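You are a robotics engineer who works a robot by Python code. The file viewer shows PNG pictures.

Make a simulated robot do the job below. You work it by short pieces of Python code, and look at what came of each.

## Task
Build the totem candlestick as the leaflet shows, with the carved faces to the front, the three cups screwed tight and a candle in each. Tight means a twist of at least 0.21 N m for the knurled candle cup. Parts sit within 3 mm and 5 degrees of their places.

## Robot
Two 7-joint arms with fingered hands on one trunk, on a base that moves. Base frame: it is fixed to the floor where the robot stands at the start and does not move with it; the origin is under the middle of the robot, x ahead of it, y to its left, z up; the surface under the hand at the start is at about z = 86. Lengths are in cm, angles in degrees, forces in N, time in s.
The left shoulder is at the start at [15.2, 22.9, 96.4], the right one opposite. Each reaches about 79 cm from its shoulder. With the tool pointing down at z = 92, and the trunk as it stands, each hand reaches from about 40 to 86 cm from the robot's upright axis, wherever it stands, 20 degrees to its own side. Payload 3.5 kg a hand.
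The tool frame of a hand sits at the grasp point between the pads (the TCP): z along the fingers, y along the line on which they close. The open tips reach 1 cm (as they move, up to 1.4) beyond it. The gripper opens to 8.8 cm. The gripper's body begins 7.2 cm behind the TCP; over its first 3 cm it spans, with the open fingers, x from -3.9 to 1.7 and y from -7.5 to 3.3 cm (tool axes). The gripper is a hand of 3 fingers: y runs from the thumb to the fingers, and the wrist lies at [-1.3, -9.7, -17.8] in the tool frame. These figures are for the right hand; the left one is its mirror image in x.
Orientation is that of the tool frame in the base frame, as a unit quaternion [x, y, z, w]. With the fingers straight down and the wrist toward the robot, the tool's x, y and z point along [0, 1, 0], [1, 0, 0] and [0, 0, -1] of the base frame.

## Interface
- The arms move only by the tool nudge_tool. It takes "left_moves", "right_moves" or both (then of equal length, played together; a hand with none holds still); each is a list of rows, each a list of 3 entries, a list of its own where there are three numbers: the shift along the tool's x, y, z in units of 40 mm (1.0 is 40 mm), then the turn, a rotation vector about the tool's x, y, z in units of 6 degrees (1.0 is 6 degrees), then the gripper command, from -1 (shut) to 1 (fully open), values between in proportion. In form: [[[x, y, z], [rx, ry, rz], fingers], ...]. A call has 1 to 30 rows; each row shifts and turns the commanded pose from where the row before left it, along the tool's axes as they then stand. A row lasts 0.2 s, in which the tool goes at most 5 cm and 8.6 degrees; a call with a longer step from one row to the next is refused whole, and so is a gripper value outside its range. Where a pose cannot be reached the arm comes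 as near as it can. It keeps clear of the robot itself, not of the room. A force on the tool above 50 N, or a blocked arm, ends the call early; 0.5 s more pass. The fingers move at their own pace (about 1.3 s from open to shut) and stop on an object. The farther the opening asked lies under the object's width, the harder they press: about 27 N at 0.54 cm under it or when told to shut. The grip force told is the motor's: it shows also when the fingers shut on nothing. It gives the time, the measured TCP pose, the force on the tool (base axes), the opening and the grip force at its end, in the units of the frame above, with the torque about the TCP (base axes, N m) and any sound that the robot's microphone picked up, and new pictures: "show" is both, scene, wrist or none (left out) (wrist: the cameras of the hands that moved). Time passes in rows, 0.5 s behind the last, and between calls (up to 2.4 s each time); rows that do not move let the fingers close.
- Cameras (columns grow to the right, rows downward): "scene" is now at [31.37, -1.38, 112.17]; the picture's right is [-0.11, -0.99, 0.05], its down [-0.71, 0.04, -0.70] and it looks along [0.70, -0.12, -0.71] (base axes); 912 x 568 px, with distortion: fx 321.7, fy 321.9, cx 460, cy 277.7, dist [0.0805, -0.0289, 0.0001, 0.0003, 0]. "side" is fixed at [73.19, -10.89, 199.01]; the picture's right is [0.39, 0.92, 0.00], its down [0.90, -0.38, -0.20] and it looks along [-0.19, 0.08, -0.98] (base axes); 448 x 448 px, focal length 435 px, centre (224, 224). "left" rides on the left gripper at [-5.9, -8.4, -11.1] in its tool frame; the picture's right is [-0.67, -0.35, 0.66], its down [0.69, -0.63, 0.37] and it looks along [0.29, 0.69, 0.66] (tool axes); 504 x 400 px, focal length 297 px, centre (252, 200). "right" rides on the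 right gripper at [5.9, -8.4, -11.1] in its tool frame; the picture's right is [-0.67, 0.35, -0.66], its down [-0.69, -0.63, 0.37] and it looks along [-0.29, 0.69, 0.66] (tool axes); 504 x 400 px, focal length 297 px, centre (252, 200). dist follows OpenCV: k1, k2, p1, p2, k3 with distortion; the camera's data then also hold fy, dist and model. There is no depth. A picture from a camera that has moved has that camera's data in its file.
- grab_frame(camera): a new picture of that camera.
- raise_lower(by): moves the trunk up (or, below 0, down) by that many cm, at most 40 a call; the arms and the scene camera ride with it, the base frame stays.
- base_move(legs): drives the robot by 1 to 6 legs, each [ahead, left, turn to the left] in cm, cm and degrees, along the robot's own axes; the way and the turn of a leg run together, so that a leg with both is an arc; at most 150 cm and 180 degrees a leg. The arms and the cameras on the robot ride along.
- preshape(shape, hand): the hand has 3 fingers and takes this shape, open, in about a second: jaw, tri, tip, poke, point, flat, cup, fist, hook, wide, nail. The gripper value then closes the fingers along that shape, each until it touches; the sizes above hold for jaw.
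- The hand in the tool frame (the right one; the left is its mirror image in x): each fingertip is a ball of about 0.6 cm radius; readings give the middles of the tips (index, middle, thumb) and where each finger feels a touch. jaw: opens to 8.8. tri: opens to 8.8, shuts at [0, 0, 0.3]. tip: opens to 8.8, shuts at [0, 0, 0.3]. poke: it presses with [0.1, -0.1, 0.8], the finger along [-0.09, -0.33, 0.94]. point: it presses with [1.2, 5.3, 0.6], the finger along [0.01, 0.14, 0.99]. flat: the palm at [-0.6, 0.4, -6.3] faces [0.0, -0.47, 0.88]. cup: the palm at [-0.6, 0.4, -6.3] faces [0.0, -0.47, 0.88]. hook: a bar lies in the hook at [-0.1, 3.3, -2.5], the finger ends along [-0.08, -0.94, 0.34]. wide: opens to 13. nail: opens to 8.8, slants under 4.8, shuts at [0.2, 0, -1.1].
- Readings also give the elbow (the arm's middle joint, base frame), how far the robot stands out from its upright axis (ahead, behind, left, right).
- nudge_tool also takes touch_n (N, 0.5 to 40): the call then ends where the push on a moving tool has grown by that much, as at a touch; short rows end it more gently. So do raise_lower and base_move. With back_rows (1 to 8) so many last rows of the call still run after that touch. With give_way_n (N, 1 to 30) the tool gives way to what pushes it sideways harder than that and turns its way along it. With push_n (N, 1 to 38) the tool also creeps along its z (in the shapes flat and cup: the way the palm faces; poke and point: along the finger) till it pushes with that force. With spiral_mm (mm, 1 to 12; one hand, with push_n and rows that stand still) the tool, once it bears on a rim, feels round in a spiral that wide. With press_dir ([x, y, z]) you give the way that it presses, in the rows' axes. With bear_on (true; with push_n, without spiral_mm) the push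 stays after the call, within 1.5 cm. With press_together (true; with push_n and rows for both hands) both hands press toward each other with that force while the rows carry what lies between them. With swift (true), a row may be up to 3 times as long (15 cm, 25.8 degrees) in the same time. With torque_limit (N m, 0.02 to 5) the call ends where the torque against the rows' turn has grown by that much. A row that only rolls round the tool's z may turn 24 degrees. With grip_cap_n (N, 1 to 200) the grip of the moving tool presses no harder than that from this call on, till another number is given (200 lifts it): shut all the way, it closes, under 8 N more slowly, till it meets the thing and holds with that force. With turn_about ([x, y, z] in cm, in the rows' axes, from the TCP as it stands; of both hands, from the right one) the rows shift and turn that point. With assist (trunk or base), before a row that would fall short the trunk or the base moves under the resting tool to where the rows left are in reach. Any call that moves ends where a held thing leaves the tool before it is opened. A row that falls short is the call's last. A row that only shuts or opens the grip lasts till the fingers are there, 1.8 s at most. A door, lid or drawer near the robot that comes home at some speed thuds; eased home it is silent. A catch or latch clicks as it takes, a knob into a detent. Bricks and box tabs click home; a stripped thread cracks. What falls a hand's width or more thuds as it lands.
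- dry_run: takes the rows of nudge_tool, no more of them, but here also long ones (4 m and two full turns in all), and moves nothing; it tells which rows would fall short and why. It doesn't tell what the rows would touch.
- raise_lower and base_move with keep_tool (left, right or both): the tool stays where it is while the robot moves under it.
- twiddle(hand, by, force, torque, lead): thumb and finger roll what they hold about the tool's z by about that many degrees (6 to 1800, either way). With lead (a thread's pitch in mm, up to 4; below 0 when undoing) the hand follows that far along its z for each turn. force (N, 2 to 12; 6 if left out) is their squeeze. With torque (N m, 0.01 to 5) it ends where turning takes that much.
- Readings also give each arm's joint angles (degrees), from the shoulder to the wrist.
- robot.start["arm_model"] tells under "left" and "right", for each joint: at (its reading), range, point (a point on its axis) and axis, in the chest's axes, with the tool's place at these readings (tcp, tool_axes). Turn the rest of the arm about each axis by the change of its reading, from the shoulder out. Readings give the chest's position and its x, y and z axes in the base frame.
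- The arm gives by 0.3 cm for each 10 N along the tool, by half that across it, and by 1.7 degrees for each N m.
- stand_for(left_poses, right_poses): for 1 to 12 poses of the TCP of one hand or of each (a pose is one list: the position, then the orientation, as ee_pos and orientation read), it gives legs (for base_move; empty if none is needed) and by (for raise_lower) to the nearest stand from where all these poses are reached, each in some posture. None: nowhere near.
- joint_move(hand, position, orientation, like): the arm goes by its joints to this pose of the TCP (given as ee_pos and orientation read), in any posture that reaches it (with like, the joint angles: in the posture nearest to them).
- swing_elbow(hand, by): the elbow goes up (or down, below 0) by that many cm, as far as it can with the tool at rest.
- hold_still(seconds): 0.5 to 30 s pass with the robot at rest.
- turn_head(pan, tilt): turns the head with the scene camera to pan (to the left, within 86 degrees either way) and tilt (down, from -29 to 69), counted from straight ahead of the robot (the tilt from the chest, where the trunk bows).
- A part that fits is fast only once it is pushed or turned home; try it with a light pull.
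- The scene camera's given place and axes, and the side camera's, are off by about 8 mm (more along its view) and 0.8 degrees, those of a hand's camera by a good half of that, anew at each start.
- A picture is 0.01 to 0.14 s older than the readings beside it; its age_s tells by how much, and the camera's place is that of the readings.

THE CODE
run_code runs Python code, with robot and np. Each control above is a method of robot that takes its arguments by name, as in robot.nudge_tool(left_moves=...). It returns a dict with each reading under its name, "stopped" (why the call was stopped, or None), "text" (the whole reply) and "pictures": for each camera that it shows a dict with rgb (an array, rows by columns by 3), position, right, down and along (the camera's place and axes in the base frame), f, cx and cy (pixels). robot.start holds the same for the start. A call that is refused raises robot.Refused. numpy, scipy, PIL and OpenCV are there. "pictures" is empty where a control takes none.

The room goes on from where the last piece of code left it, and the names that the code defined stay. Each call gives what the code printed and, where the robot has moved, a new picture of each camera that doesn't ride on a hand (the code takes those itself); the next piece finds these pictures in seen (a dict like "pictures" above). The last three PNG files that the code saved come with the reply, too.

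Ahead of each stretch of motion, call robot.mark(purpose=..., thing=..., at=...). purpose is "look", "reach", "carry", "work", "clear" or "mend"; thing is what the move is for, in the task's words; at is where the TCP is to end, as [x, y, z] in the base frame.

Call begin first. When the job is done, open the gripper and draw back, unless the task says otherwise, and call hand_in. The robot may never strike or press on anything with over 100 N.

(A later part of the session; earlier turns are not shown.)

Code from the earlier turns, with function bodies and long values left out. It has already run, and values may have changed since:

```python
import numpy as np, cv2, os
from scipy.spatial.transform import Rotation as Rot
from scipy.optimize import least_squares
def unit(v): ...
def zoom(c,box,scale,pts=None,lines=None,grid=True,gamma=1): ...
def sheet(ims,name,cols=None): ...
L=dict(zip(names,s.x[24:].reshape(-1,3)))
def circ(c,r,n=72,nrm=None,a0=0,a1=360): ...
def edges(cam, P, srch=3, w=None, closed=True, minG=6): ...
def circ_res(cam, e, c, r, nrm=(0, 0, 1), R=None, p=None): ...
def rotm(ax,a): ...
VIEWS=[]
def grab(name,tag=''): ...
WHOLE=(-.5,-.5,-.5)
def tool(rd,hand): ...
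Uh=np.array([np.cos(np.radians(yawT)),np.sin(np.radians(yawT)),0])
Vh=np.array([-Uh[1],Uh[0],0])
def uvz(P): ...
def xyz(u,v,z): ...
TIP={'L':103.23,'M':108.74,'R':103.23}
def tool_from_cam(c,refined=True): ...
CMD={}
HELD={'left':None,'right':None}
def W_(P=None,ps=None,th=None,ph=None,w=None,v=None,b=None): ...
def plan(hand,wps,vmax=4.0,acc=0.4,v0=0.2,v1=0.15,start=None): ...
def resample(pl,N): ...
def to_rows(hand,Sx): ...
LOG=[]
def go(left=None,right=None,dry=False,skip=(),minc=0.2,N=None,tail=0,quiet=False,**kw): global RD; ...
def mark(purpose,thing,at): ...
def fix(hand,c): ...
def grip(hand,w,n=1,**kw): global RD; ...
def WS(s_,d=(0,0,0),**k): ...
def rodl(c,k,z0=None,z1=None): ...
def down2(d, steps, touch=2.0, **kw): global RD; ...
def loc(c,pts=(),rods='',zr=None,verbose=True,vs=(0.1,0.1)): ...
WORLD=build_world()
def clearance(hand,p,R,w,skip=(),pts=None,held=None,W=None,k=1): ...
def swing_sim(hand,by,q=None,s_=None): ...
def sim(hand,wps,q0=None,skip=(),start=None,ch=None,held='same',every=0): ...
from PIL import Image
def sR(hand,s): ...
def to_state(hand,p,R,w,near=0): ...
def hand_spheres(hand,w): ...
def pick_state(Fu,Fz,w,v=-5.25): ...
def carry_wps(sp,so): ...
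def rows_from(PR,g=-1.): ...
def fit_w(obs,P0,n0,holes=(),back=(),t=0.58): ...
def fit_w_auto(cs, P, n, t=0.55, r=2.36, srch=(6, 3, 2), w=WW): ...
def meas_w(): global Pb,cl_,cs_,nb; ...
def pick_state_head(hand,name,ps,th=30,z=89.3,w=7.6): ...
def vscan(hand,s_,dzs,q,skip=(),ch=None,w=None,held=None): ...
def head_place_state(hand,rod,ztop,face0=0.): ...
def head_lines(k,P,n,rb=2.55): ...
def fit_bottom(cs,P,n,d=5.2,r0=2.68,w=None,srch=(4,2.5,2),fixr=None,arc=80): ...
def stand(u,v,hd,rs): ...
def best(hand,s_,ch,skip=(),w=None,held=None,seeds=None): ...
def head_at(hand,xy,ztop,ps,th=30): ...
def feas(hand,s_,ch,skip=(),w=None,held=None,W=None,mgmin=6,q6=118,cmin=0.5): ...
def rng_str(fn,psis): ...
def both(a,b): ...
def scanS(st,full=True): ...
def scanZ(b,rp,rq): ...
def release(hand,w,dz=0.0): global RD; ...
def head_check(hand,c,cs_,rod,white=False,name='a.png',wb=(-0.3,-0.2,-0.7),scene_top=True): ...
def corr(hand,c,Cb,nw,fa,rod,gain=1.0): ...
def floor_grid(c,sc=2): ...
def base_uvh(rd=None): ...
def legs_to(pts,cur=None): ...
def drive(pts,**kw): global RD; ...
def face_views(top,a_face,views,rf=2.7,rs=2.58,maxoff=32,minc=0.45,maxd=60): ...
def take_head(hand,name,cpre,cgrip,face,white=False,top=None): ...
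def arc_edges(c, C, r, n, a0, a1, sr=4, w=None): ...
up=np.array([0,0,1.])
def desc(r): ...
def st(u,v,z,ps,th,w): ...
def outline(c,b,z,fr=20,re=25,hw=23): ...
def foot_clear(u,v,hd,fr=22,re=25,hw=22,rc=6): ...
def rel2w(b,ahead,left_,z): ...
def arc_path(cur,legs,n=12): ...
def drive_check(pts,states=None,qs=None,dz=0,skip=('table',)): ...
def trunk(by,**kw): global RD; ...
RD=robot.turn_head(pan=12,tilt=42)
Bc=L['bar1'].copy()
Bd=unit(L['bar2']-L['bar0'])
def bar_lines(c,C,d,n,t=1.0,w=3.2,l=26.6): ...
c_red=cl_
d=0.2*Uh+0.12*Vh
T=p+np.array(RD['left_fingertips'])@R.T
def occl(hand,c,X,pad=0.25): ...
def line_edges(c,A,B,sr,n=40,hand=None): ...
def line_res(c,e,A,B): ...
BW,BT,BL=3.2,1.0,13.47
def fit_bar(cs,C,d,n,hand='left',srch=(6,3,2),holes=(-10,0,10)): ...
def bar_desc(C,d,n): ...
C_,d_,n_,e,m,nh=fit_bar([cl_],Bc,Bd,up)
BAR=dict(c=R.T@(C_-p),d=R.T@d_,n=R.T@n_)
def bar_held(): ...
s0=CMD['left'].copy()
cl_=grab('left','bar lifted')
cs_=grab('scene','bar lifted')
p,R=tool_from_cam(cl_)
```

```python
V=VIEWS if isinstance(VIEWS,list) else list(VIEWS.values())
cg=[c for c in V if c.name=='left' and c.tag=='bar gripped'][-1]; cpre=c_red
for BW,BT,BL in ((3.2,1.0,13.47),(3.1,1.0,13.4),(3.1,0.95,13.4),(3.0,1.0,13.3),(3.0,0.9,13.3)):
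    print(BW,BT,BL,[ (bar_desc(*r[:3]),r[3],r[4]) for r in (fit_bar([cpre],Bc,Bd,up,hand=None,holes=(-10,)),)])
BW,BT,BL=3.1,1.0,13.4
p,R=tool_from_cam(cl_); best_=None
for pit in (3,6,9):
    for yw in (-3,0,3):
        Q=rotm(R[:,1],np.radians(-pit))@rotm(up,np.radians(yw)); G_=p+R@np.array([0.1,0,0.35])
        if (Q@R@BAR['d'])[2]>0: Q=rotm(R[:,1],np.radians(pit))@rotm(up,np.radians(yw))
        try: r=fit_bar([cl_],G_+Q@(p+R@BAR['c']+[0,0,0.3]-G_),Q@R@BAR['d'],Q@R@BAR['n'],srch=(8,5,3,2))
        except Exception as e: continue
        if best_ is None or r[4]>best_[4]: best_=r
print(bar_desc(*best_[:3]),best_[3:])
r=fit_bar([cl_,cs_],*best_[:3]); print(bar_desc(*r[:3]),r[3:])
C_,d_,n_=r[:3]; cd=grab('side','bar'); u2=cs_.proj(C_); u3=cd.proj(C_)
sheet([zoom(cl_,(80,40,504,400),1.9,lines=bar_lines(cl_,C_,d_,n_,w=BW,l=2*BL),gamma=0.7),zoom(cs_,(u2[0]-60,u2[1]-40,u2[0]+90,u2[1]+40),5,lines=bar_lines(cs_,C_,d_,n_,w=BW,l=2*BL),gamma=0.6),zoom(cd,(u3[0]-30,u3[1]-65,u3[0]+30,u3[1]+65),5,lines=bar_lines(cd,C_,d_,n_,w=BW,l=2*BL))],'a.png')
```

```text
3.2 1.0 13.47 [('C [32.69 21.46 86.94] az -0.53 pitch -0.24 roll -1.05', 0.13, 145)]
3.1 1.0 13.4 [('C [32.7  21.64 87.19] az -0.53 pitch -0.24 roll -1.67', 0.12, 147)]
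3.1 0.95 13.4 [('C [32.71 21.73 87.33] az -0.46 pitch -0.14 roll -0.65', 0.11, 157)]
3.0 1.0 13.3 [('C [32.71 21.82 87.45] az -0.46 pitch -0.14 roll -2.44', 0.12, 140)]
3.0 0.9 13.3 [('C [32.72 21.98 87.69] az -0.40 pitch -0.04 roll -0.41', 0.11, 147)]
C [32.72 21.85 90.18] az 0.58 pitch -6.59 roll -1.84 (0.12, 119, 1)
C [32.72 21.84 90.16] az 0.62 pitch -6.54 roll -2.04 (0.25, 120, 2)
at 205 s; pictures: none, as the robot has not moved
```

View /workdir/runs/start0/a.png

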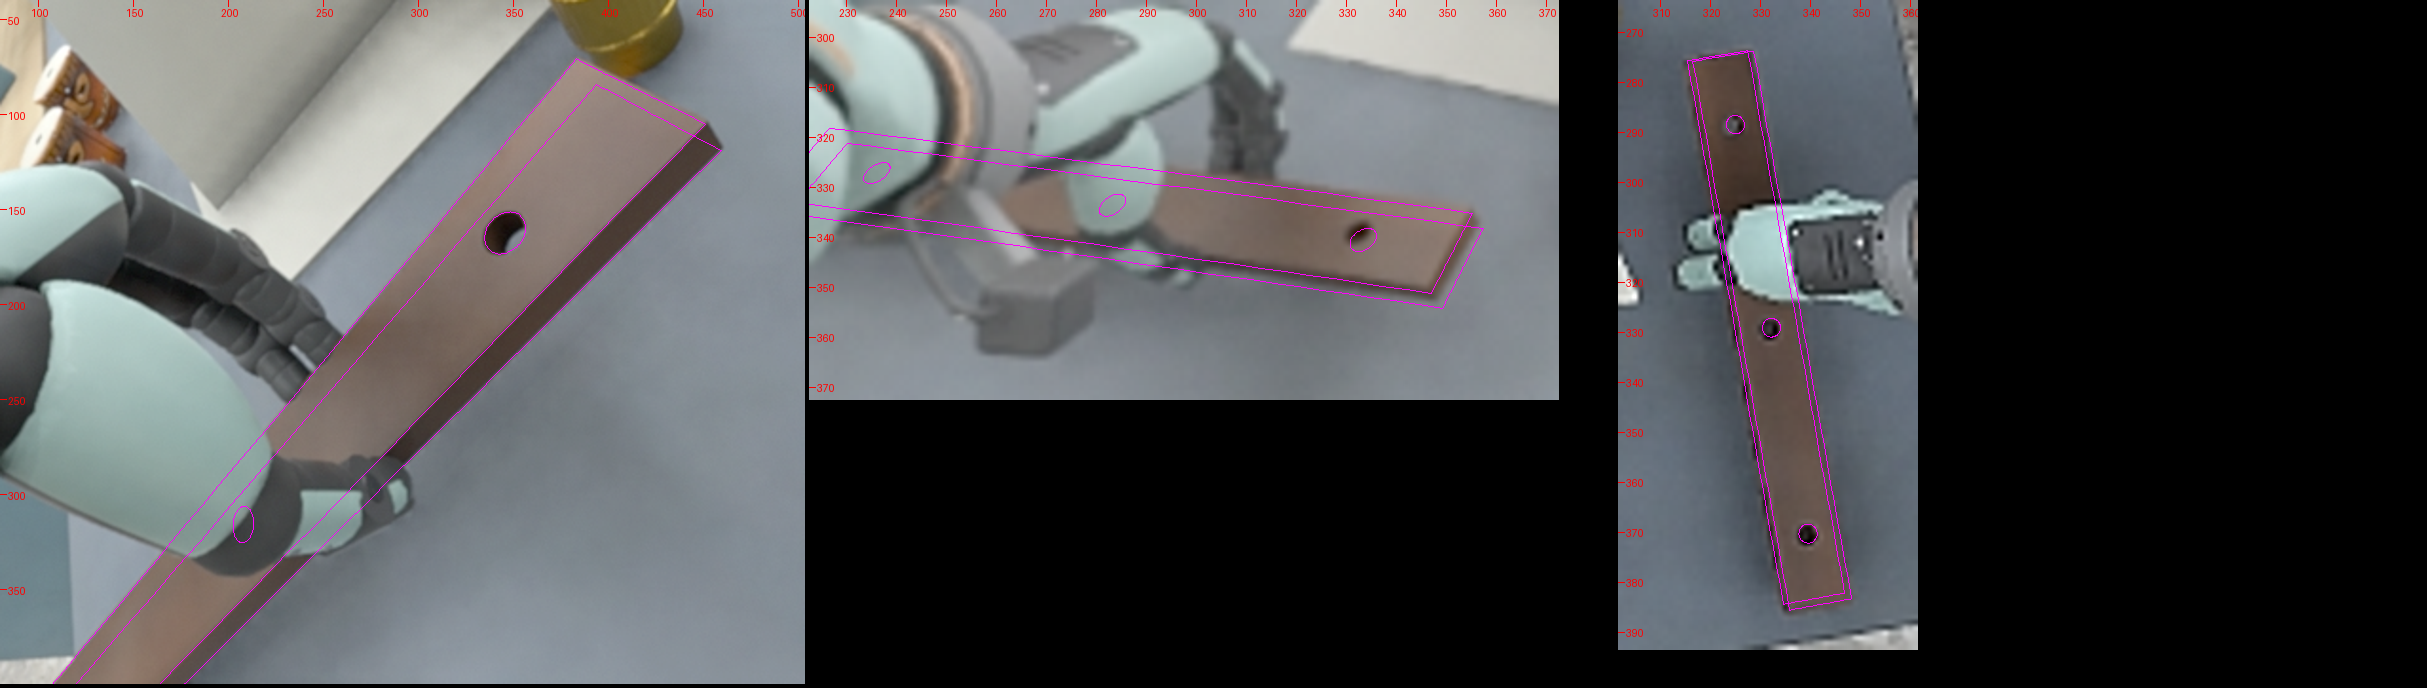

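```python
BW,BT,BL=3.16,0.95,13.43
r0=fit_bar([cl_],C_,d_,n_); print(bar_desc(*r0[:3]),r0[3:])
cl_=grab('left','bar lifted2'); r=fit_bar([cl_],C_,d_,n_); print(bar_desc(*r[:3]),r[3:])
def bar_set(c,r):
    p,R=tool_from_cam(c); BAR.update(c=R.T@(r[0]-p),d=R.T@r[1],n=R.T@r[2]); HELD['left']=bar_held()
bar_set(cl_,r); print(BAR)
def bar_state(C,az,pitch=0.,near=-180):
    d=(Uh*np.cos(np.radians(az))+Vh*np.sin(np.radians(az)))*np.cos(np.radians(pitch))+up*np.sin(np.radians(pitch)); e=unit(np.cross(up,d)); W=np.array([d,e,np.cross(d,e)]).T
    T=np.array([BAR['d'],np.cross(BAR['n'],BAR['d']),BAR['n']]).T; R=W@T.T
    return to_state('left',C-R@BAR['c'],R,0,near)
sb=bar_state(np.r_[L['rodM'][:2],TIP['M']+0.95+0.8],-90); print(uvz(sb[:3]),sb[3:])
wB=[W_(xyz(22,24,99),ps=-97,th=-4,v=3,b=5),W_(xyz(9,21,111),ps=-125,th=sb[4],v=3,b=6),WS(sb,(0,0,1.8),b=1.5,v=3),WS(sb,v=1)]
q,s_=sim('left',wB,skip=('table',)); q2,s2=sim('left',[W_(sb[:3]+[0,0,-14.2])],q0=q,start=s_,skip=('table',),held=None)
Sx=np.r_[resample(plan('left',wB),22),[sb+[0,0,-k,0,0,0,0] for k in (4,8,12,14.3)]]; print(robot.dry_run(left_moves=to_rows('left',Sx))['text'])
```

```text
C [32.72 21.85 90.19] az 0.57 pitch -6.59 roll -0.32 (0.12, 129, 1)
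C [32.72 21.84 90.18] az 0.58 pitch -6.59 roll -0.31 (0.12, 127, 1)
{'c': array([ 4.29, -0.27,  0.4 ]), 'd': array([ 0.99, -0.02,  0.12]), 'n': array([ 0.12, -0.01, -0.99])}
[ -0.19   4.31 110.08] [-180.97   -6.83    0.43    0.  ]
  left 19 [(0.3, 'leaf', 92, 10), (0.9, 'rodM', 73, 19), (4.3, 'c2', 55, 0), (6.3, 'rodL', 59, 19)] ik 0.6 margin 2 j4 [  70.    8.    6.   73.  113. -153.    8.] elbow [ 14.  27. 109.]
  left 5 [(1.5, 'hM', 20, 5), (1.7, 'rodM', 31, 4), (2.8, 'hL', 10, 5), (3.3, 'rodL', 19, 4)] ik 0.0 margin 11 j6 [  56.   -4.   16.   73.   82. -139.  -23.] elbow [ 10.  31. 102.]
every row is in reach
left fingertips at the last pose, as now bent (base frame): [[50.2, 3.4, 95.5], [49.9, 2.1, 95.5], [53.9, 2.1, 95.5]]
at 205 s; pictures: scene, side
```

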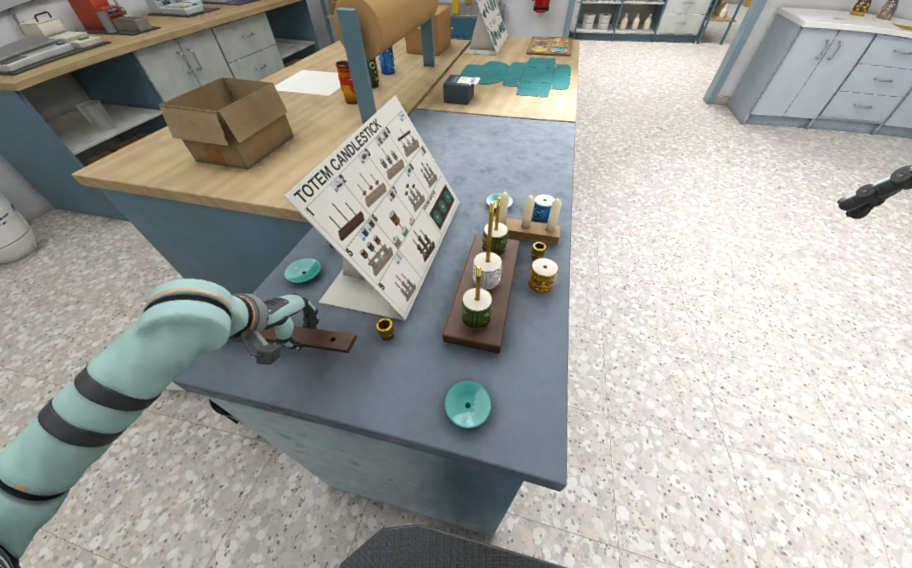

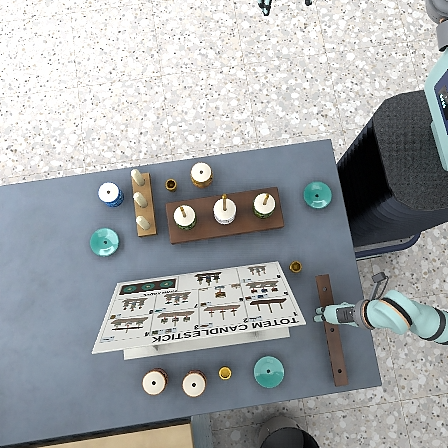

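```python
wB=[W_(xyz(17,19.5,98),ps=-94,th=-5,v=3,b=5),W_(xyz(3,16,111),ps=-115,th=sb[4],v=3,b=5),WS(sb,(0,0,1.8),b=1.5,v=3),WS(sb,v=1)]
for by in (0,10,18,25):
    q0=swing_sim('left',by) if by else None; print('swing',by,None if q0 is None else np.round(q0))
    q,s_=sim('left',wB,q0=q0,skip=('table',)); q2,s2=sim('left',[W_(sb[:3]+[0,0,-14.2])],q0=q,start=s_,skip=('table',),held=None)
```

```text
swing 0 None
  left 21 [(-0.2, 'leaf', 89, 9), (0.9, 'rodM', 73, 21), (3.6, 'c2', 55, 1), (6.3, 'rodL', 59, 21)] ik 0.0 margin 7 j4 [  70.   18.   -8.   73.  115. -134.   -1.] elbow [ 19.  26. 111.]
  left 5 [(1.5, 'hM', 20, 5), (1.7, 'rodM', 31, 4), (2.8, 'hL', 10, 5), (3.3, 'rodL', 19, 4)] ik 0.0 margin 30 j6 [  55.   10.   -5.   73.   94. -123.  -22.] elbow [ 17.  30. 102.]
swing 10 [ -3.  74.  -7. 128.  63. -69.  62.]
  left 21 [(-0.2, 'leaf', 89, 9), (0.9, 'rodM', 73, 21), (3.6, 'c2', 55, 1), (6.3, 'rodL', 59, 21)] ik 0.0 margin 7 j4 [  72.   26.  -21.   73.  118. -120.   -7.] elbow [ 22.  26. 113.]
  left 5 [(1.5, 'hM', 20, 5), (1.7, 'rodM', 31, 4), (2.8, 'hL', 10, 5), (3.3, 'rodL', 19, 4)] ik 0.0 margin 43 j2 [  57.   20.  -19.   73.  101. -109.  -24.] elbow [ 21.  30. 104.]
swing 18 [  7.  91. -26. 129.  55. -55.  74.]
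  left 21 [(-0.2, 'leaf', 89, 9), (0.9, 'rodM', 73, 21), (3.6, 'c2', 55, 1), (6.3, 'rodL', 59, 21)] ik 0.0 margin 6 j4 [  74.   31.  -28.   74.  121. -112.  -10.] elbow [ 23.  26. 114.]
  left 5 [(1.5, 'hM', 20, 5), (1.7, 'rodM', 31, 4), (2.8, 'hL', 10, 5), (3.3, 'rodL', 19, 4)] ik 0.0 margin 43 j5 [  59.   25.  -27.   73.  104. -102.  -25.] elbow [ 23.  29. 106.]
swing 25 [ 61. 100. -90. 131.  40. -43.  91.]
  left 21 [(-0.2, 'leaf', 89, 9), (0.9, 'rodM', 73, 21), (3.6, 'c2', 55, 1), (6.3, 'rodL', 59, 21)] ik 0.0 margin 5 j4 [ 88.  45. -61.  74. 136. -84. -25.] elbow [ 27.  27. 123.]
  left 5 [(1.5, 'hM', 20, 5), (1.7, 'rodM', 31, 4), (2.8, 'hL', 10, 5), (3.3, 'rodL', 19, 4)] ik 0.0 margin 28 j5 [ 74.  41. -62.  74. 123. -72. -36.] elbow [ 27.  27. 115.]
at 205 s; pictures: none, as the robot has not moved
```

```python
wB=[W_(xyz(17,19.5,98),ps=-91,th=-5,v=3,b=5),W_(xyz(0,18,111),ps=-98,th=sb[4],v=3,b=5),WS(sb,(0,0,1.8),b=1.5,v=3),WS(sb,v=1)]
q,s_=sim('left',wB,skip=('table',))
Sx=resample(plan('left',wB),26); cmin=min(clearance('left',s[:3],sR('left',s),2.6,('table','rodM'),None,HELD['left'])[0] for s in Sx); d=robot.dry_run(left_moves=to_rows('left',Sx))['text']; print(cmin,d)
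if cmin>2.5 and 'every row is in reach' in d:
    go(left=wB,skip=('table',),N=26,tail=1)
    cl_=grab('left','bar hov'); cs_=grab('scene','bar hov')
    Image.fromarray(cl_.rgb).resize((1008,800),Image.LANCZOS).save('b.png')
```

```text
left 24 [(0.9, 'rodM', 73, 24), (3.5, 'c2', 55, 1), (3.8, 'leaf', 23, 5), (6.3, 'rodL', 59, 24)] ik 0.0 margin 6 j4 [  70.   10.    4.   73.  113. -149.    6.] elbow [ 15.  26. 110.]
3.4 every row is in reach
left fingertips at the last pose, as now bent (base frame): [[50.2, 3.4, 109.8], [49.9, 2.1, 109.8], [53.9, 2.1, 109.8]]
left rows 27 clear [(0.9, 'rodM', 73, 26), (3.4, 'c2', 55, 2), (3.9, 'leaf', 91, 11), (7.6, 'rodL', 69, 17)] ik 0.01 q [  70.   10.    3.   73.  113. -149.    5.]
left t 211.4 uvz [ -0.21   4.16 110.17] ang [-180.87   -6.48    0.53] w 2.43 gf 14.9 dev [-0.06 -0.14  0.09  0.1   0.35  0.1 ] F [-0.7, -0.2, 0.3] T [0.03, 0.02, 0.02] q [69.8, 19.6, -9.8, 75.2, 116.1, -132.9, 0.2]
   left_touch : [[-0.5, 1.43, 0.38], [0.89, 1.4, 0.35], [-0.08, -1.83, 0.33]]
   left joints allow a turn about the tool's z of : [50.0, -130.0]
at 211 s; pictures: scene, side, b.png
```

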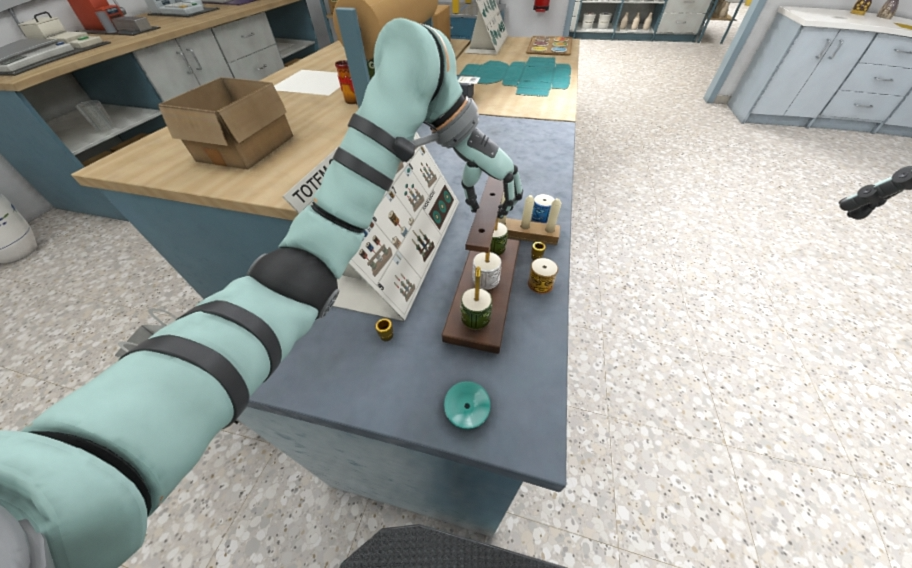

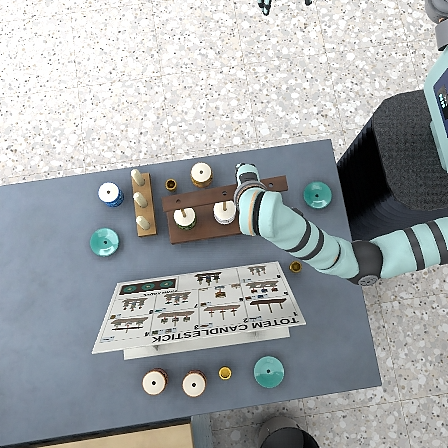

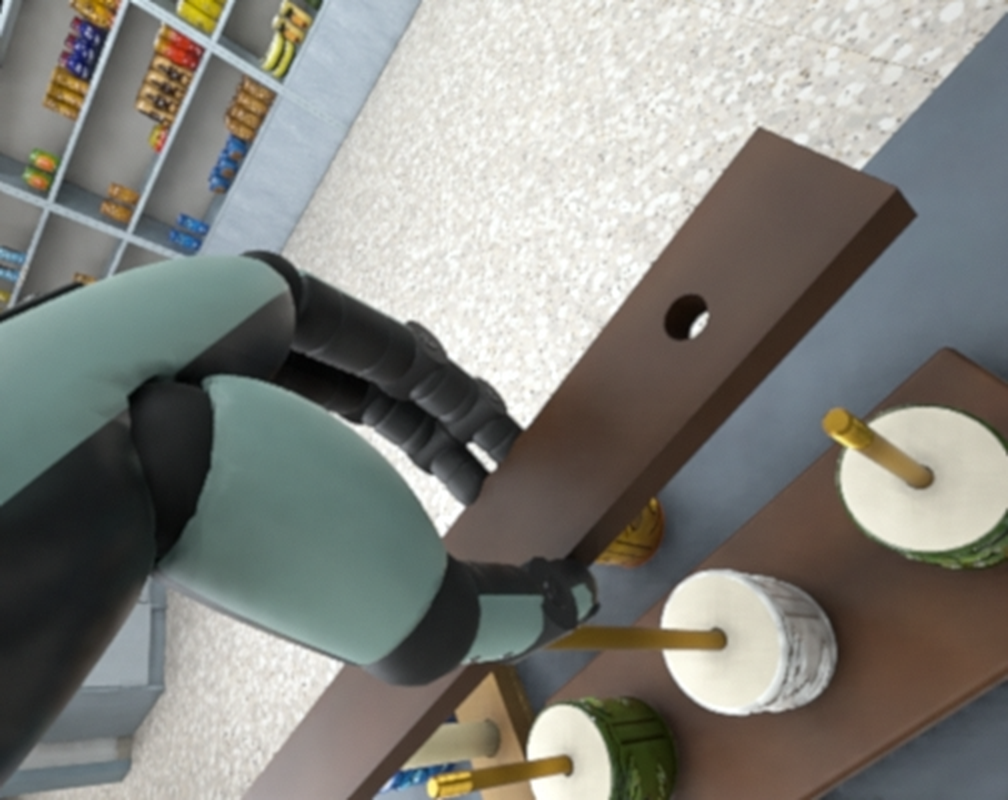

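```python
L['g1']=xyz(0.08,-10.02,94.97); L['g2']=xyz(0.03,10.01,94.97)
def bar_check(name,rods='LMR',zr={'L':(96,100.5),'M':(96,102),'R':(96,100.5)},pts=('g1','g2')):
    loc(cl_,pts,rods,zr); loc(cs_,('ye','bl','d1','d2'),'',None)
    p,R=tool_from_cam(cl_); out=None
    for cs in ([cl_],[cl_,cs_]):
        r=fit_bar(cs,p+R@BAR['c'],R@BAR['d'],R@BAR['n'],srch=(7,4,2)); C_,d_,n_=r[:3]
        print(bar_desc(*r[:3]),r[3:],'hole offs',{k:(uvz(C_+a*d_-BT*n_)-uvz(L['rod'+k]))[:2].round(2).tolist() for k,a in zip('LMR',(-10,0,10))})
        out=out or r
    cd=grab('side','bar'); u2=cs_.proj(C_); u3=cd.proj(C_)
    sheet([zoom(cl_,(100,40,504,400),2.2,lines=bar_lines(cl_,C_,d_,n_,w=BW,t=BT,l=2*BL)+sum([rodl(cl_,k,95) for k in 'LMR'],[]),gamma=0.7),zoom(cs_,(u2[0]-35,u2[1]-30,u2[0]+35,u2[1]+100),6,lines=bar_lines(cs_,C_,d_,n_,w=BW,t=BT,l=2*BL)+sum([rodl(cs_,k,95) for k in 'LM'],[]),gamma=0.6),zoom(cd,(u3[0]-75,u3[1]-25,u3[0]+75,u3[1]+35),5.5,lines=bar_lines(cd,C_,d_,n_,w=BW,t=BT,l=2*BL))],name)
    return out,r
r1,r2=bar_check('c.png')
```

```text
left bar hov dv [ 0.05  0.03 -0.03  0.02 -0.01 -0.03] n 5 rms 0.28
scene bar hov dv [-0.11  0.07 -0.01  0.05  0.1  -0.01] n 28 rms 0.4
C [ -0.    -0.01 110.01] az -89.13 pitch -2.80 roll 0.62 (0.18, 115, 1) hole offs {'L': [-0.13, 0.03], 'M': [0.01, 0.04], 'R': [0.15, 0.04]}
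C [  0.     0.01 110.01] az -88.86 pitch -2.43 roll 0.31 (0.13, 212, 3) hole offs {'L': [-0.18, 0.05], 'M': [0.0, 0.05], 'R': [0.19, 0.06]}
at 211 s; pictures: none, as the robot has not moved
```

View /workdir/runs/start0/c.png

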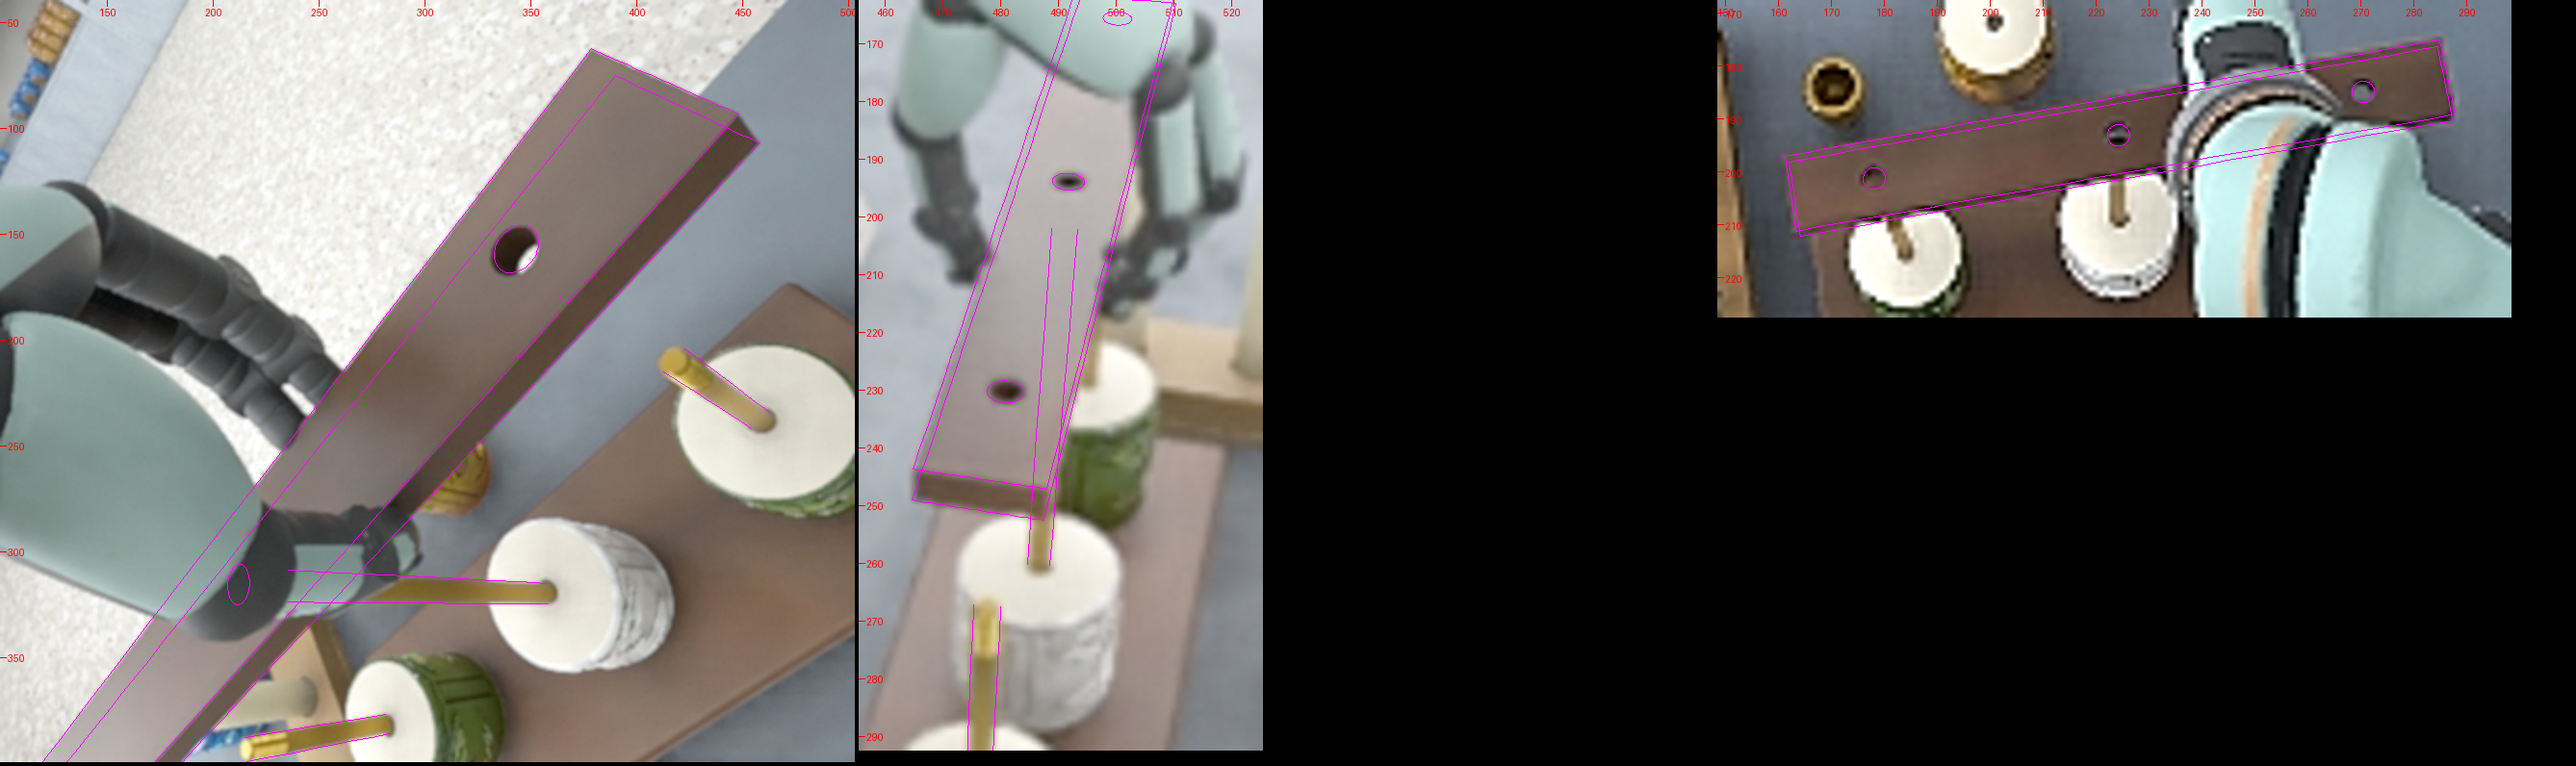

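```python
bar_set(cl_,r2); fix('left',cl_)
s1=bar_state(np.r_[L['rodM'][:2],r2[0][2]],-90,-0.3); d=(s1-CMD['left'])[:6]; print(d); d[2]+=-2.2
down2({'left':tuple(d)},[0.1,0.15,0.2,0.25,0.3,0.35,0.4,0.45],touch=1.5)
cl_=grab('left','bar hov'); cs_=grab('scene','bar hov')
r1,r2=bar_check('a.png',zr={'L':(96,100.5),'M':(96,101),'R':(96,100.5)})
```

```text
left fix [-0.1  -0.07  0.05  0.21  0.31  0.18]
[ 0.08 -0.03 -0.16 -1.12 -2.14 -0.24]
t 213.4 stop: None
left z 107.82 dev [-0.07  0.03  0.04 -0.09 -0.33 -0.25] F [1.4, 0.2, 0.1] T [0.02, -0.01, 0.0] w 2.43 gf 14.6
   left_touch : [[-0.59, 1.33, 0.36], [0.88, 1.44, 0.29], [-0.11, -1.84, 0.31]]
left bar hov dv [-0.07 -0.08  0.03 -0.04  0.04  0.02] n 5 rms 0.36
scene bar hov dv [-0.1   0.05  0.02  0.08  0.1  -0.02] n 22 rms 0.47
C [ -0.03  -0.07 108.  ] az -90.26 pitch 1.17 roll 0.16 (0.15, 124, 1) hole offs {'L': [0.03, -0.09], 'M': [-0.03, -0.09], 'R': [-0.08, -0.1]}
C [ -0.05  -0.05 107.97] az -90.10 pitch 1.39 roll -0.19 (0.13, 191, 3) hole offs {'L': [-0.03, -0.07], 'M': [-0.05, -0.07], 'R': [-0.08, -0.08]}
at 213 s; pictures: scene, side
```

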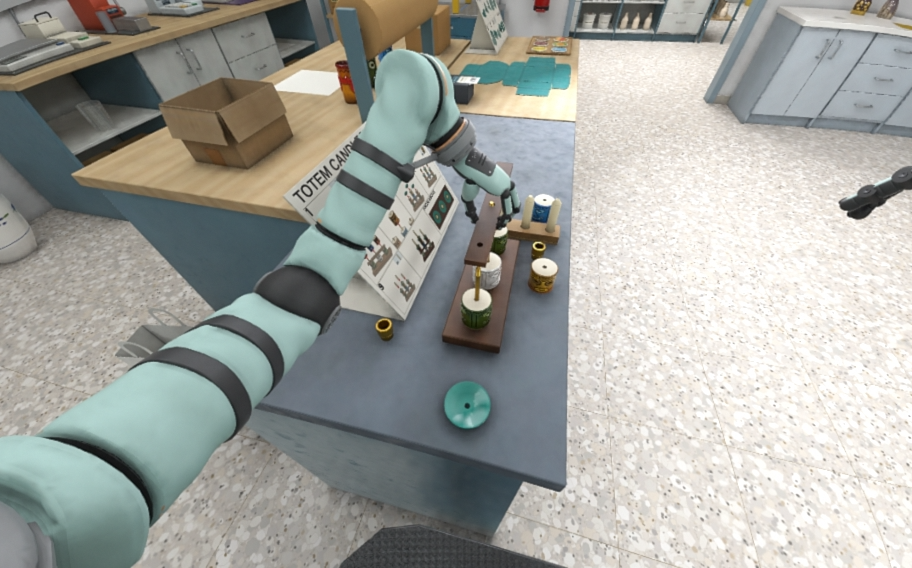

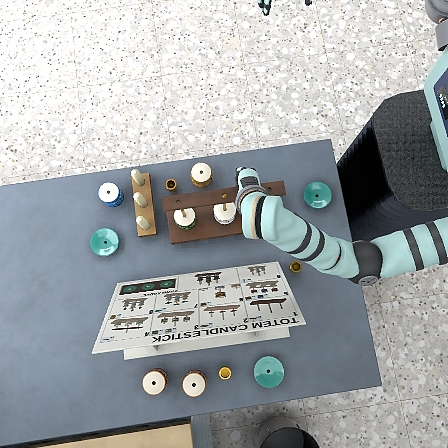

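```python
bar_set(cl_,r2); fix('left',cl_)
s1=bar_state(np.r_[L['rodM'][:2],r2[0][2]],-89.95,0.3); d=(s1-CMD['left'])[:6]; print(d); d[2]+=-3.6
down2({'left':tuple(d)},[0.4,0.7,0.9,0.8,0.5,0.3],touch=3)
cl_=grab('left','bar hov'); cs_=grab('scene','bar hov')
r1,r2=bar_check('b.png',zr={'L':(95.5,99.5),'M':(95.5,98.5),'R':(96,100.5)})
```

```text
left fix [-0.04 -0.03  0.04 -0.   -0.19 -0.36]
[0.05 0.04 0.08 0.15 1.1  0.15]
t 214.8 stop: stopped in row 3 (left hand): the force on the tool changed by as much as was asked; the commanded pose now lies on the row's line, as far along as the tool got
left z 106.87 dev [-0.09  0.05  0.   -0.29 -0.14  0.21] F [0.4, 1.9, 0.2] T [-0.07, 0.02, 0.04] w 2.44 gf 15.0
   left_touch : [[-0.57, 1.44, 0.29], [0.89, 1.45, 0.29], [-0.12, -1.76, 0.31]]
left bar hov dv [-0.14 -0.12 -0.08  0.    0.04 -0.02] n 5 rms 0.59
scene bar hov dv [-0.1   0.04 -0.    0.07  0.11 -0.01] n 21 rms 0.42
C [  0.5    0.21 107.95] az -87.68 pitch 7.23 roll -3.59 (0.74, 15, 0) hole offs {'L': [0.05, 0.01], 'M': [0.44, 0.09], 'R': [0.84, 0.17]}
C [  0.06   0.21 107.2 ] az -89.00 pitch 4.50 roll -1.38 (0.35, 80, 2) hole offs {'L': [-0.13, 0.11], 'M': [0.04, 0.14], 'R': [0.2, 0.16]}
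at 215 s; pictures: scene, side
```

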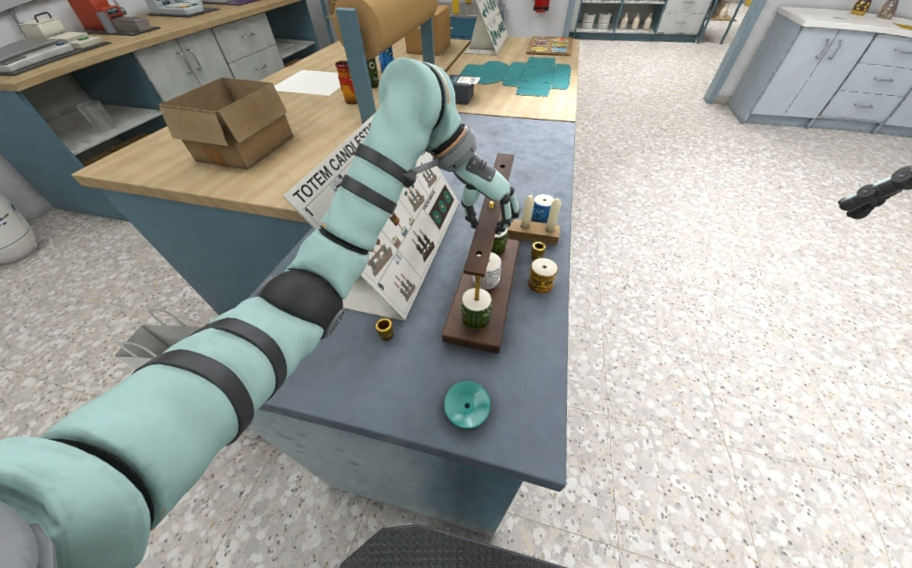

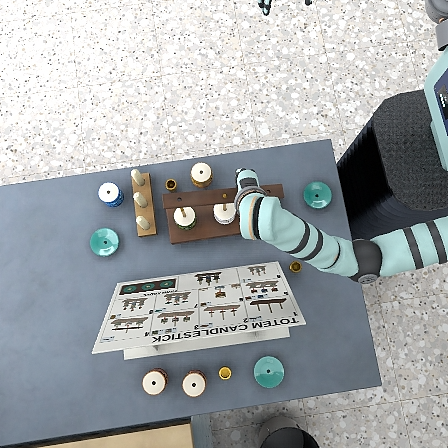

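```python
def fit_bar_search(cs,pits=(0,3,6,9,12,-3,-6),yaws=(0,)):
    p,R=tool_from_cam(cs[0]); G_=p+R@np.array([0.2,0,0.33]); b_=None
    for pit in pits:
        for yw in yaws:
            Q=rotm(unit(np.cross(R@BAR['d'],up)),np.radians(pit))@rotm(up,np.radians(yw))
            try: r=fit_bar(cs[:1],G_+Q@(p+R@BAR['c']-G_),Q@R@BAR['d'],Q@R@BAR['n'],srch=(7,4,2))
            except Exception as e: continue
            if b_ is None or r[4]>b_[4]: b_=r
    return b_
r=fit_bar_search([cl_]); print(bar_desc(*r[:3]),r[3:]); bar_set(cl_,r)
r1,r2=bar_check('c.png',zr={'L':(95.5,99.5),'M':(95.5,98.5),'R':(96,100.5)})
print('top hole',uvz(r2[0]),'bottom',uvz(r2[0]-BT*r2[2]))
```

```text
C [ -0.07   0.1  107.85] az -90.61 pitch 10.80 roll 0.60 (0.13, 122, 1)
left bar hov dv [-0.15 -0.12 -0.08 -0.    0.03 -0.02] n 5 rms 0.56
scene bar hov dv [-0.1   0.04 -0.    0.07  0.11 -0.01] n 21 rms 0.42
C [ -0.07   0.1  107.84] az -90.61 pitch 10.81 roll 0.58 (0.13, 120, 1) hole offs {'L': [0.05, -0.25], 'M': [-0.07, -0.08], 'R': [-0.18, 0.09]}
C [ -0.08   0.11 107.82] az -90.54 pitch 10.92 roll 0.40 (0.22, 199, 3) hole offs {'L': [0.02, -0.25], 'M': [-0.08, -0.07], 'R': [-0.18, 0.1]}
top hole [ -0.08   0.11 107.82] bottom [ -0.08  -0.07 106.89]
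at 215 s; pictures: none, as the robot has not moved
```

View /workdir/runs/start0/c.png

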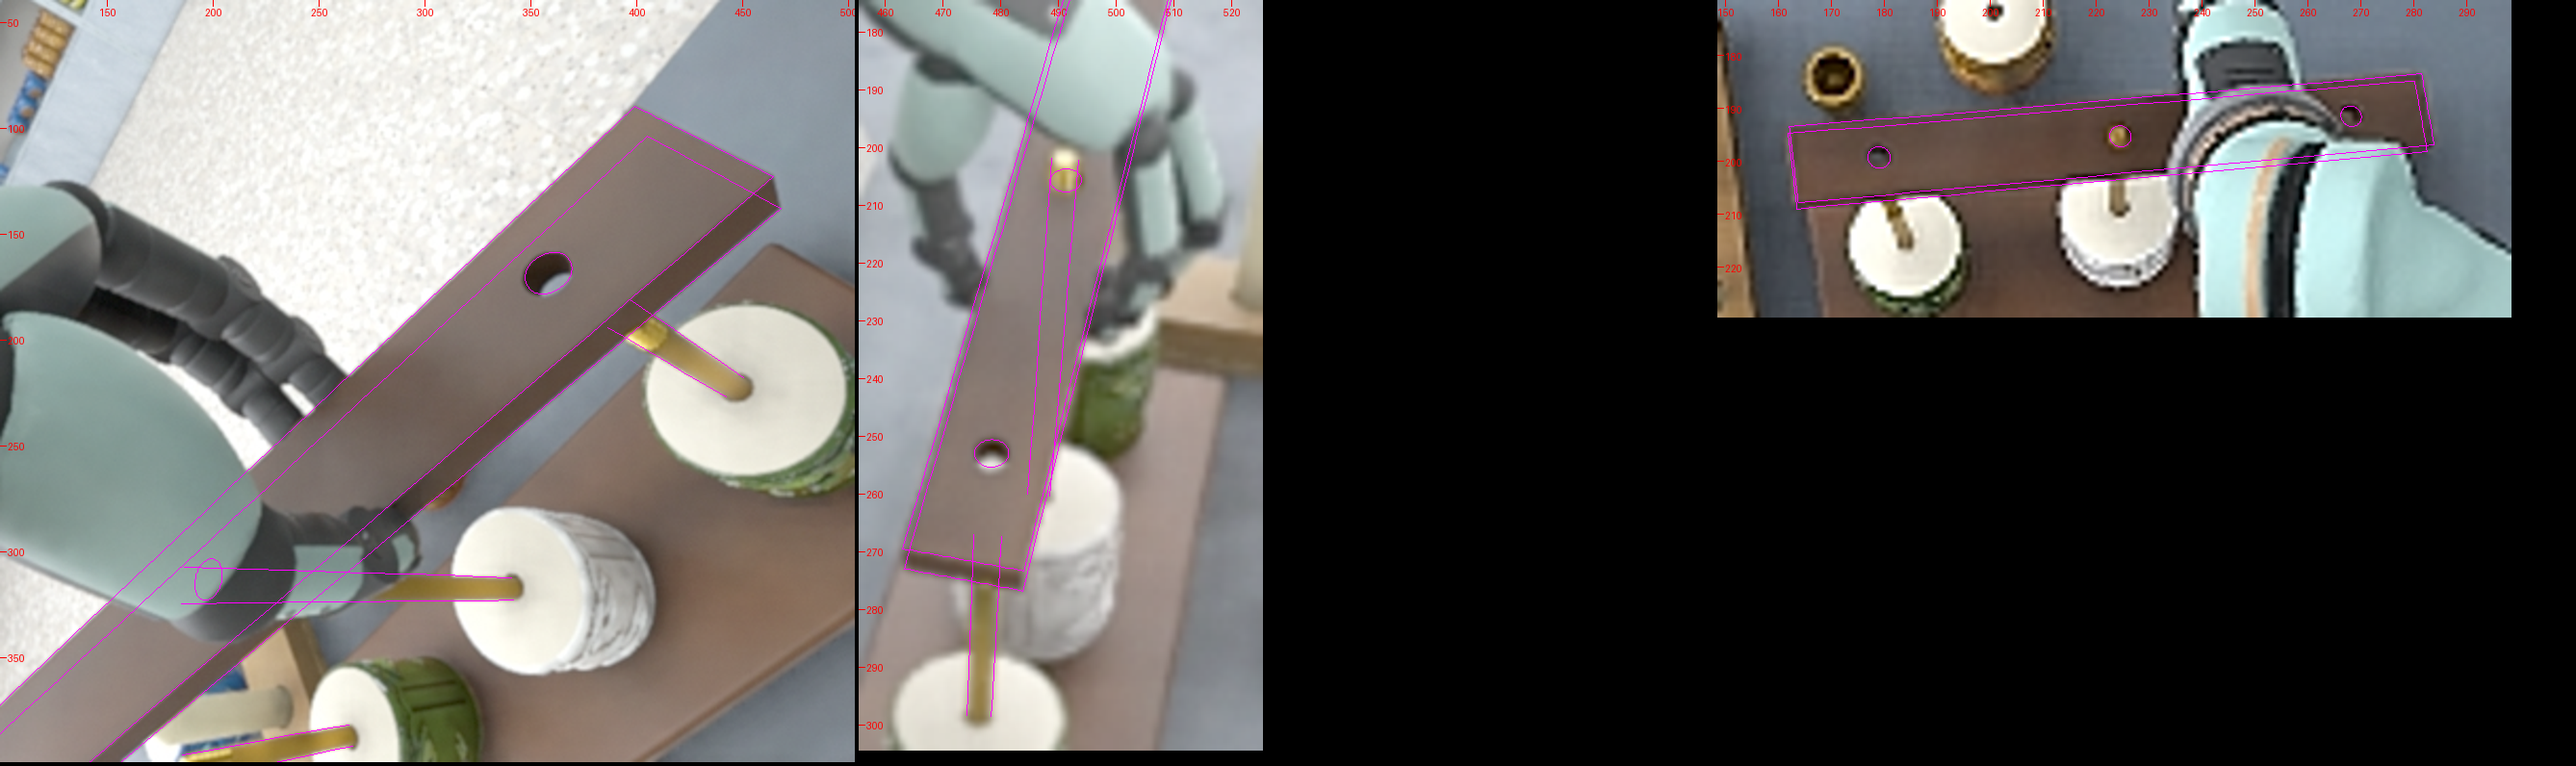

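```python
mark('mend','cross bar',CMD['left'][:3]+[0,0,0.6])
d=0.08*Uh+0.07*Vh
s0=CMD['left'].copy(); Sx=np.array([s0,s0+[0,0,0.4,0,0,0,0],s0+np.r_[d[:2]*0.5,0.6,0.15,0,0,0],s0+np.r_[d[:2],0.6,0.3,0,0,0]])
RD=robot.nudge_tool(left_moves=to_rows('left',Sx)); LOG.append(RD['text']); CMD['left']=Sx[-1].copy(); print(RD['stopped'],RD['left_wrist_force'],RD['left_gripper_width'],RD['left_touch'])
cl_=grab('left','bar hov'); cs_=grab('scene','bar hov')
r=fit_bar_search([cl_],pits=(0,-3,-6,-9,-12,-15)); bar_set(cl_,r)
r1,r2=bar_check('a.png',zr={'L':(95.5,99.5),'M':(95.5,98.5),'R':(96,100.5)})
print('top hole',uvz(r2[0]),'bottom',uvz(r2[0]-BT*r2[2]),BAR)
```

```text
None [0.7, 1.9, 0.4] 2.43 [[-0.5, 1.4, 0.43], [0.88, 1.37, 0.25], [-0.07, -1.75, 0.24]]
left bar hov dv [ 0.2  -0.2  -0.02 -0.08 -0.04 -0.05] n 5 rms 0.77
scene bar hov dv [-0.09  0.07  0.03  0.08  0.1  -0.03] n 22 rms 0.66
C [ -0.06  -0.02 107.78] az -92.16 pitch 4.12 roll 0.74 (0.22, 119, 1) hole offs {'L': [0.33, -0.11], 'M': [-0.05, -0.09], 'R': [-0.44, -0.06]}
C [ -0.07  -0.02 107.78] az -92.15 pitch 4.15 roll 0.71 (0.21, 187, 3) hole offs {'L': [0.33, -0.12], 'M': [-0.06, -0.09], 'R': [-0.44, -0.07]}
top hole [ -0.07  -0.02 107.78] bottom [ -0.06  -0.09 106.83] {'c': array([ 4.26, -0.12,  0.26]), 'd': array([1.  , 0.01, 0.08]), 'n': array([ 0.08,  0.01, -1.  ])}
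at 216 s; pictures: scene, side
```

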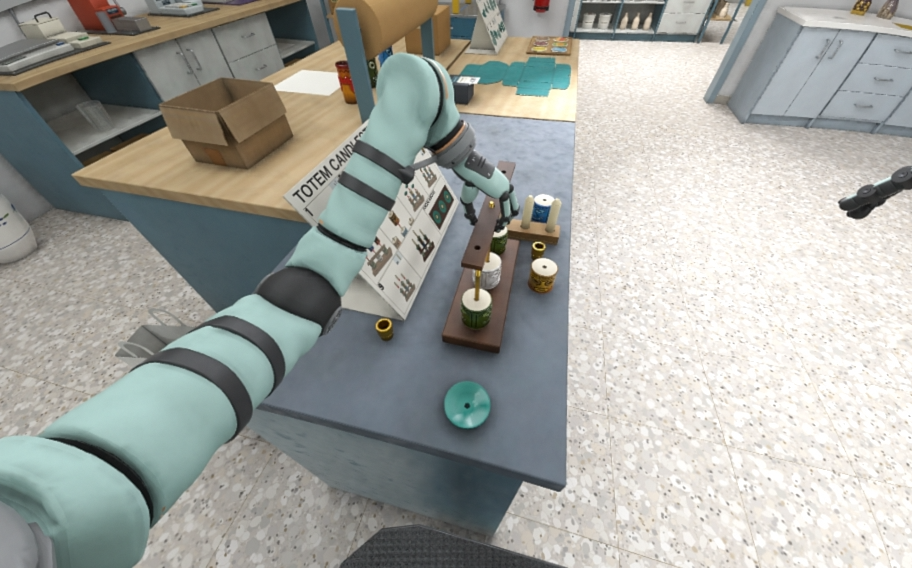

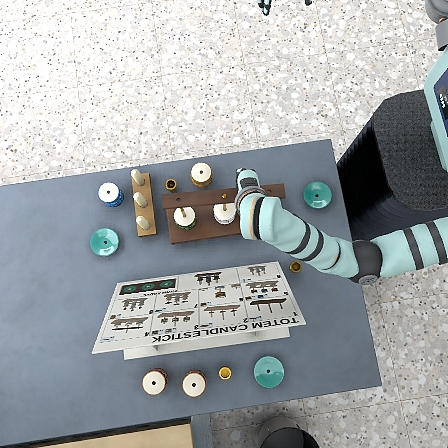

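```python
def step(hand,d,da=(0,0,0),n=1,still=2,**kw):
    global RD
    s0=CMD[hand].copy(); D=np.r_[d,da,0]; Sx=np.array([s0+D*min(1,i/n) for i in range(n+1+still)])
    RD=robot.nudge_tool(**{hand+'_moves':to_rows(hand,Sx)},**kw); LOG.append(RD['text']); CMD[hand]=Sx[-1].copy()
    F=np.array(RD.get(hand+'_mean force',RD[hand+'_wrist_force'])); m=to_state(hand,*tool(RD,hand),0,s0[3])
    if RD['stopped']: CMD[hand][2]=m[2]
    print('t',RD['clock'],RD['stopped'],'F uvz',np.round([F@Uh,F@Vh,F[2]],2),'uvz',uvz(m[:3]),m[3:6],'w',RD[hand+'_gripper_width'])
step('left',-0.07*Uh+0.13*Vh,still=2)
cl_=grab('left','bar hov'); cs_=grab('scene','bar hov')
r=fit_bar_search([cl_],pits=(0,-3,-6,-9,3),yaws=(0,1.5)); bar_set(cl_,r)
r1,r2=bar_check('b.png',zr={'L':(95.5,99.5),'M':(95.5,98.5),'R':(96,100.5)})
print('top hole',uvz(r2[0]),'bottom',uvz(r2[0]-BT*r2[2]),BAR)
```

```text
t 216.2 None F uvz [ 0.88 -0.27 -0.57] uvz [ -0.08   4.37 107.37] [-182.01   -7.8     0.45] w 2.44
left bar hov dv [-0.07 -0.01 -0.07  0.02  0.02  0.  ] n 5 rms 0.33
scene bar hov dv [-0.09  0.03  0.02  0.08  0.1  -0.02] n 22 rms 0.65
C [ -0.05   0.07 107.79] az -91.85 pitch 2.67 roll 0.80 (0.22, 119, 1) hole offs {'L': [0.29, 0.01], 'M': [-0.04, 0.02], 'R': [-0.38, 0.03]}
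C [ -0.08   0.08 107.76] az -91.82 pitch 2.73 roll 0.61 (0.13, 188, 3) hole offs {'L': [0.26, 0.03], 'M': [-0.07, 0.04], 'R': [-0.4, 0.05]}
top hole [ -0.08   0.08 107.76] bottom [ -0.07   0.04 106.81] {'c': array([ 4.29, -0.22,  0.25]), 'd': array([ 1.  , -0.  ,  0.09]), 'n': array([ 0.09,  0.01, -1.  ])}
at 216 s; pictures: scene, side
```

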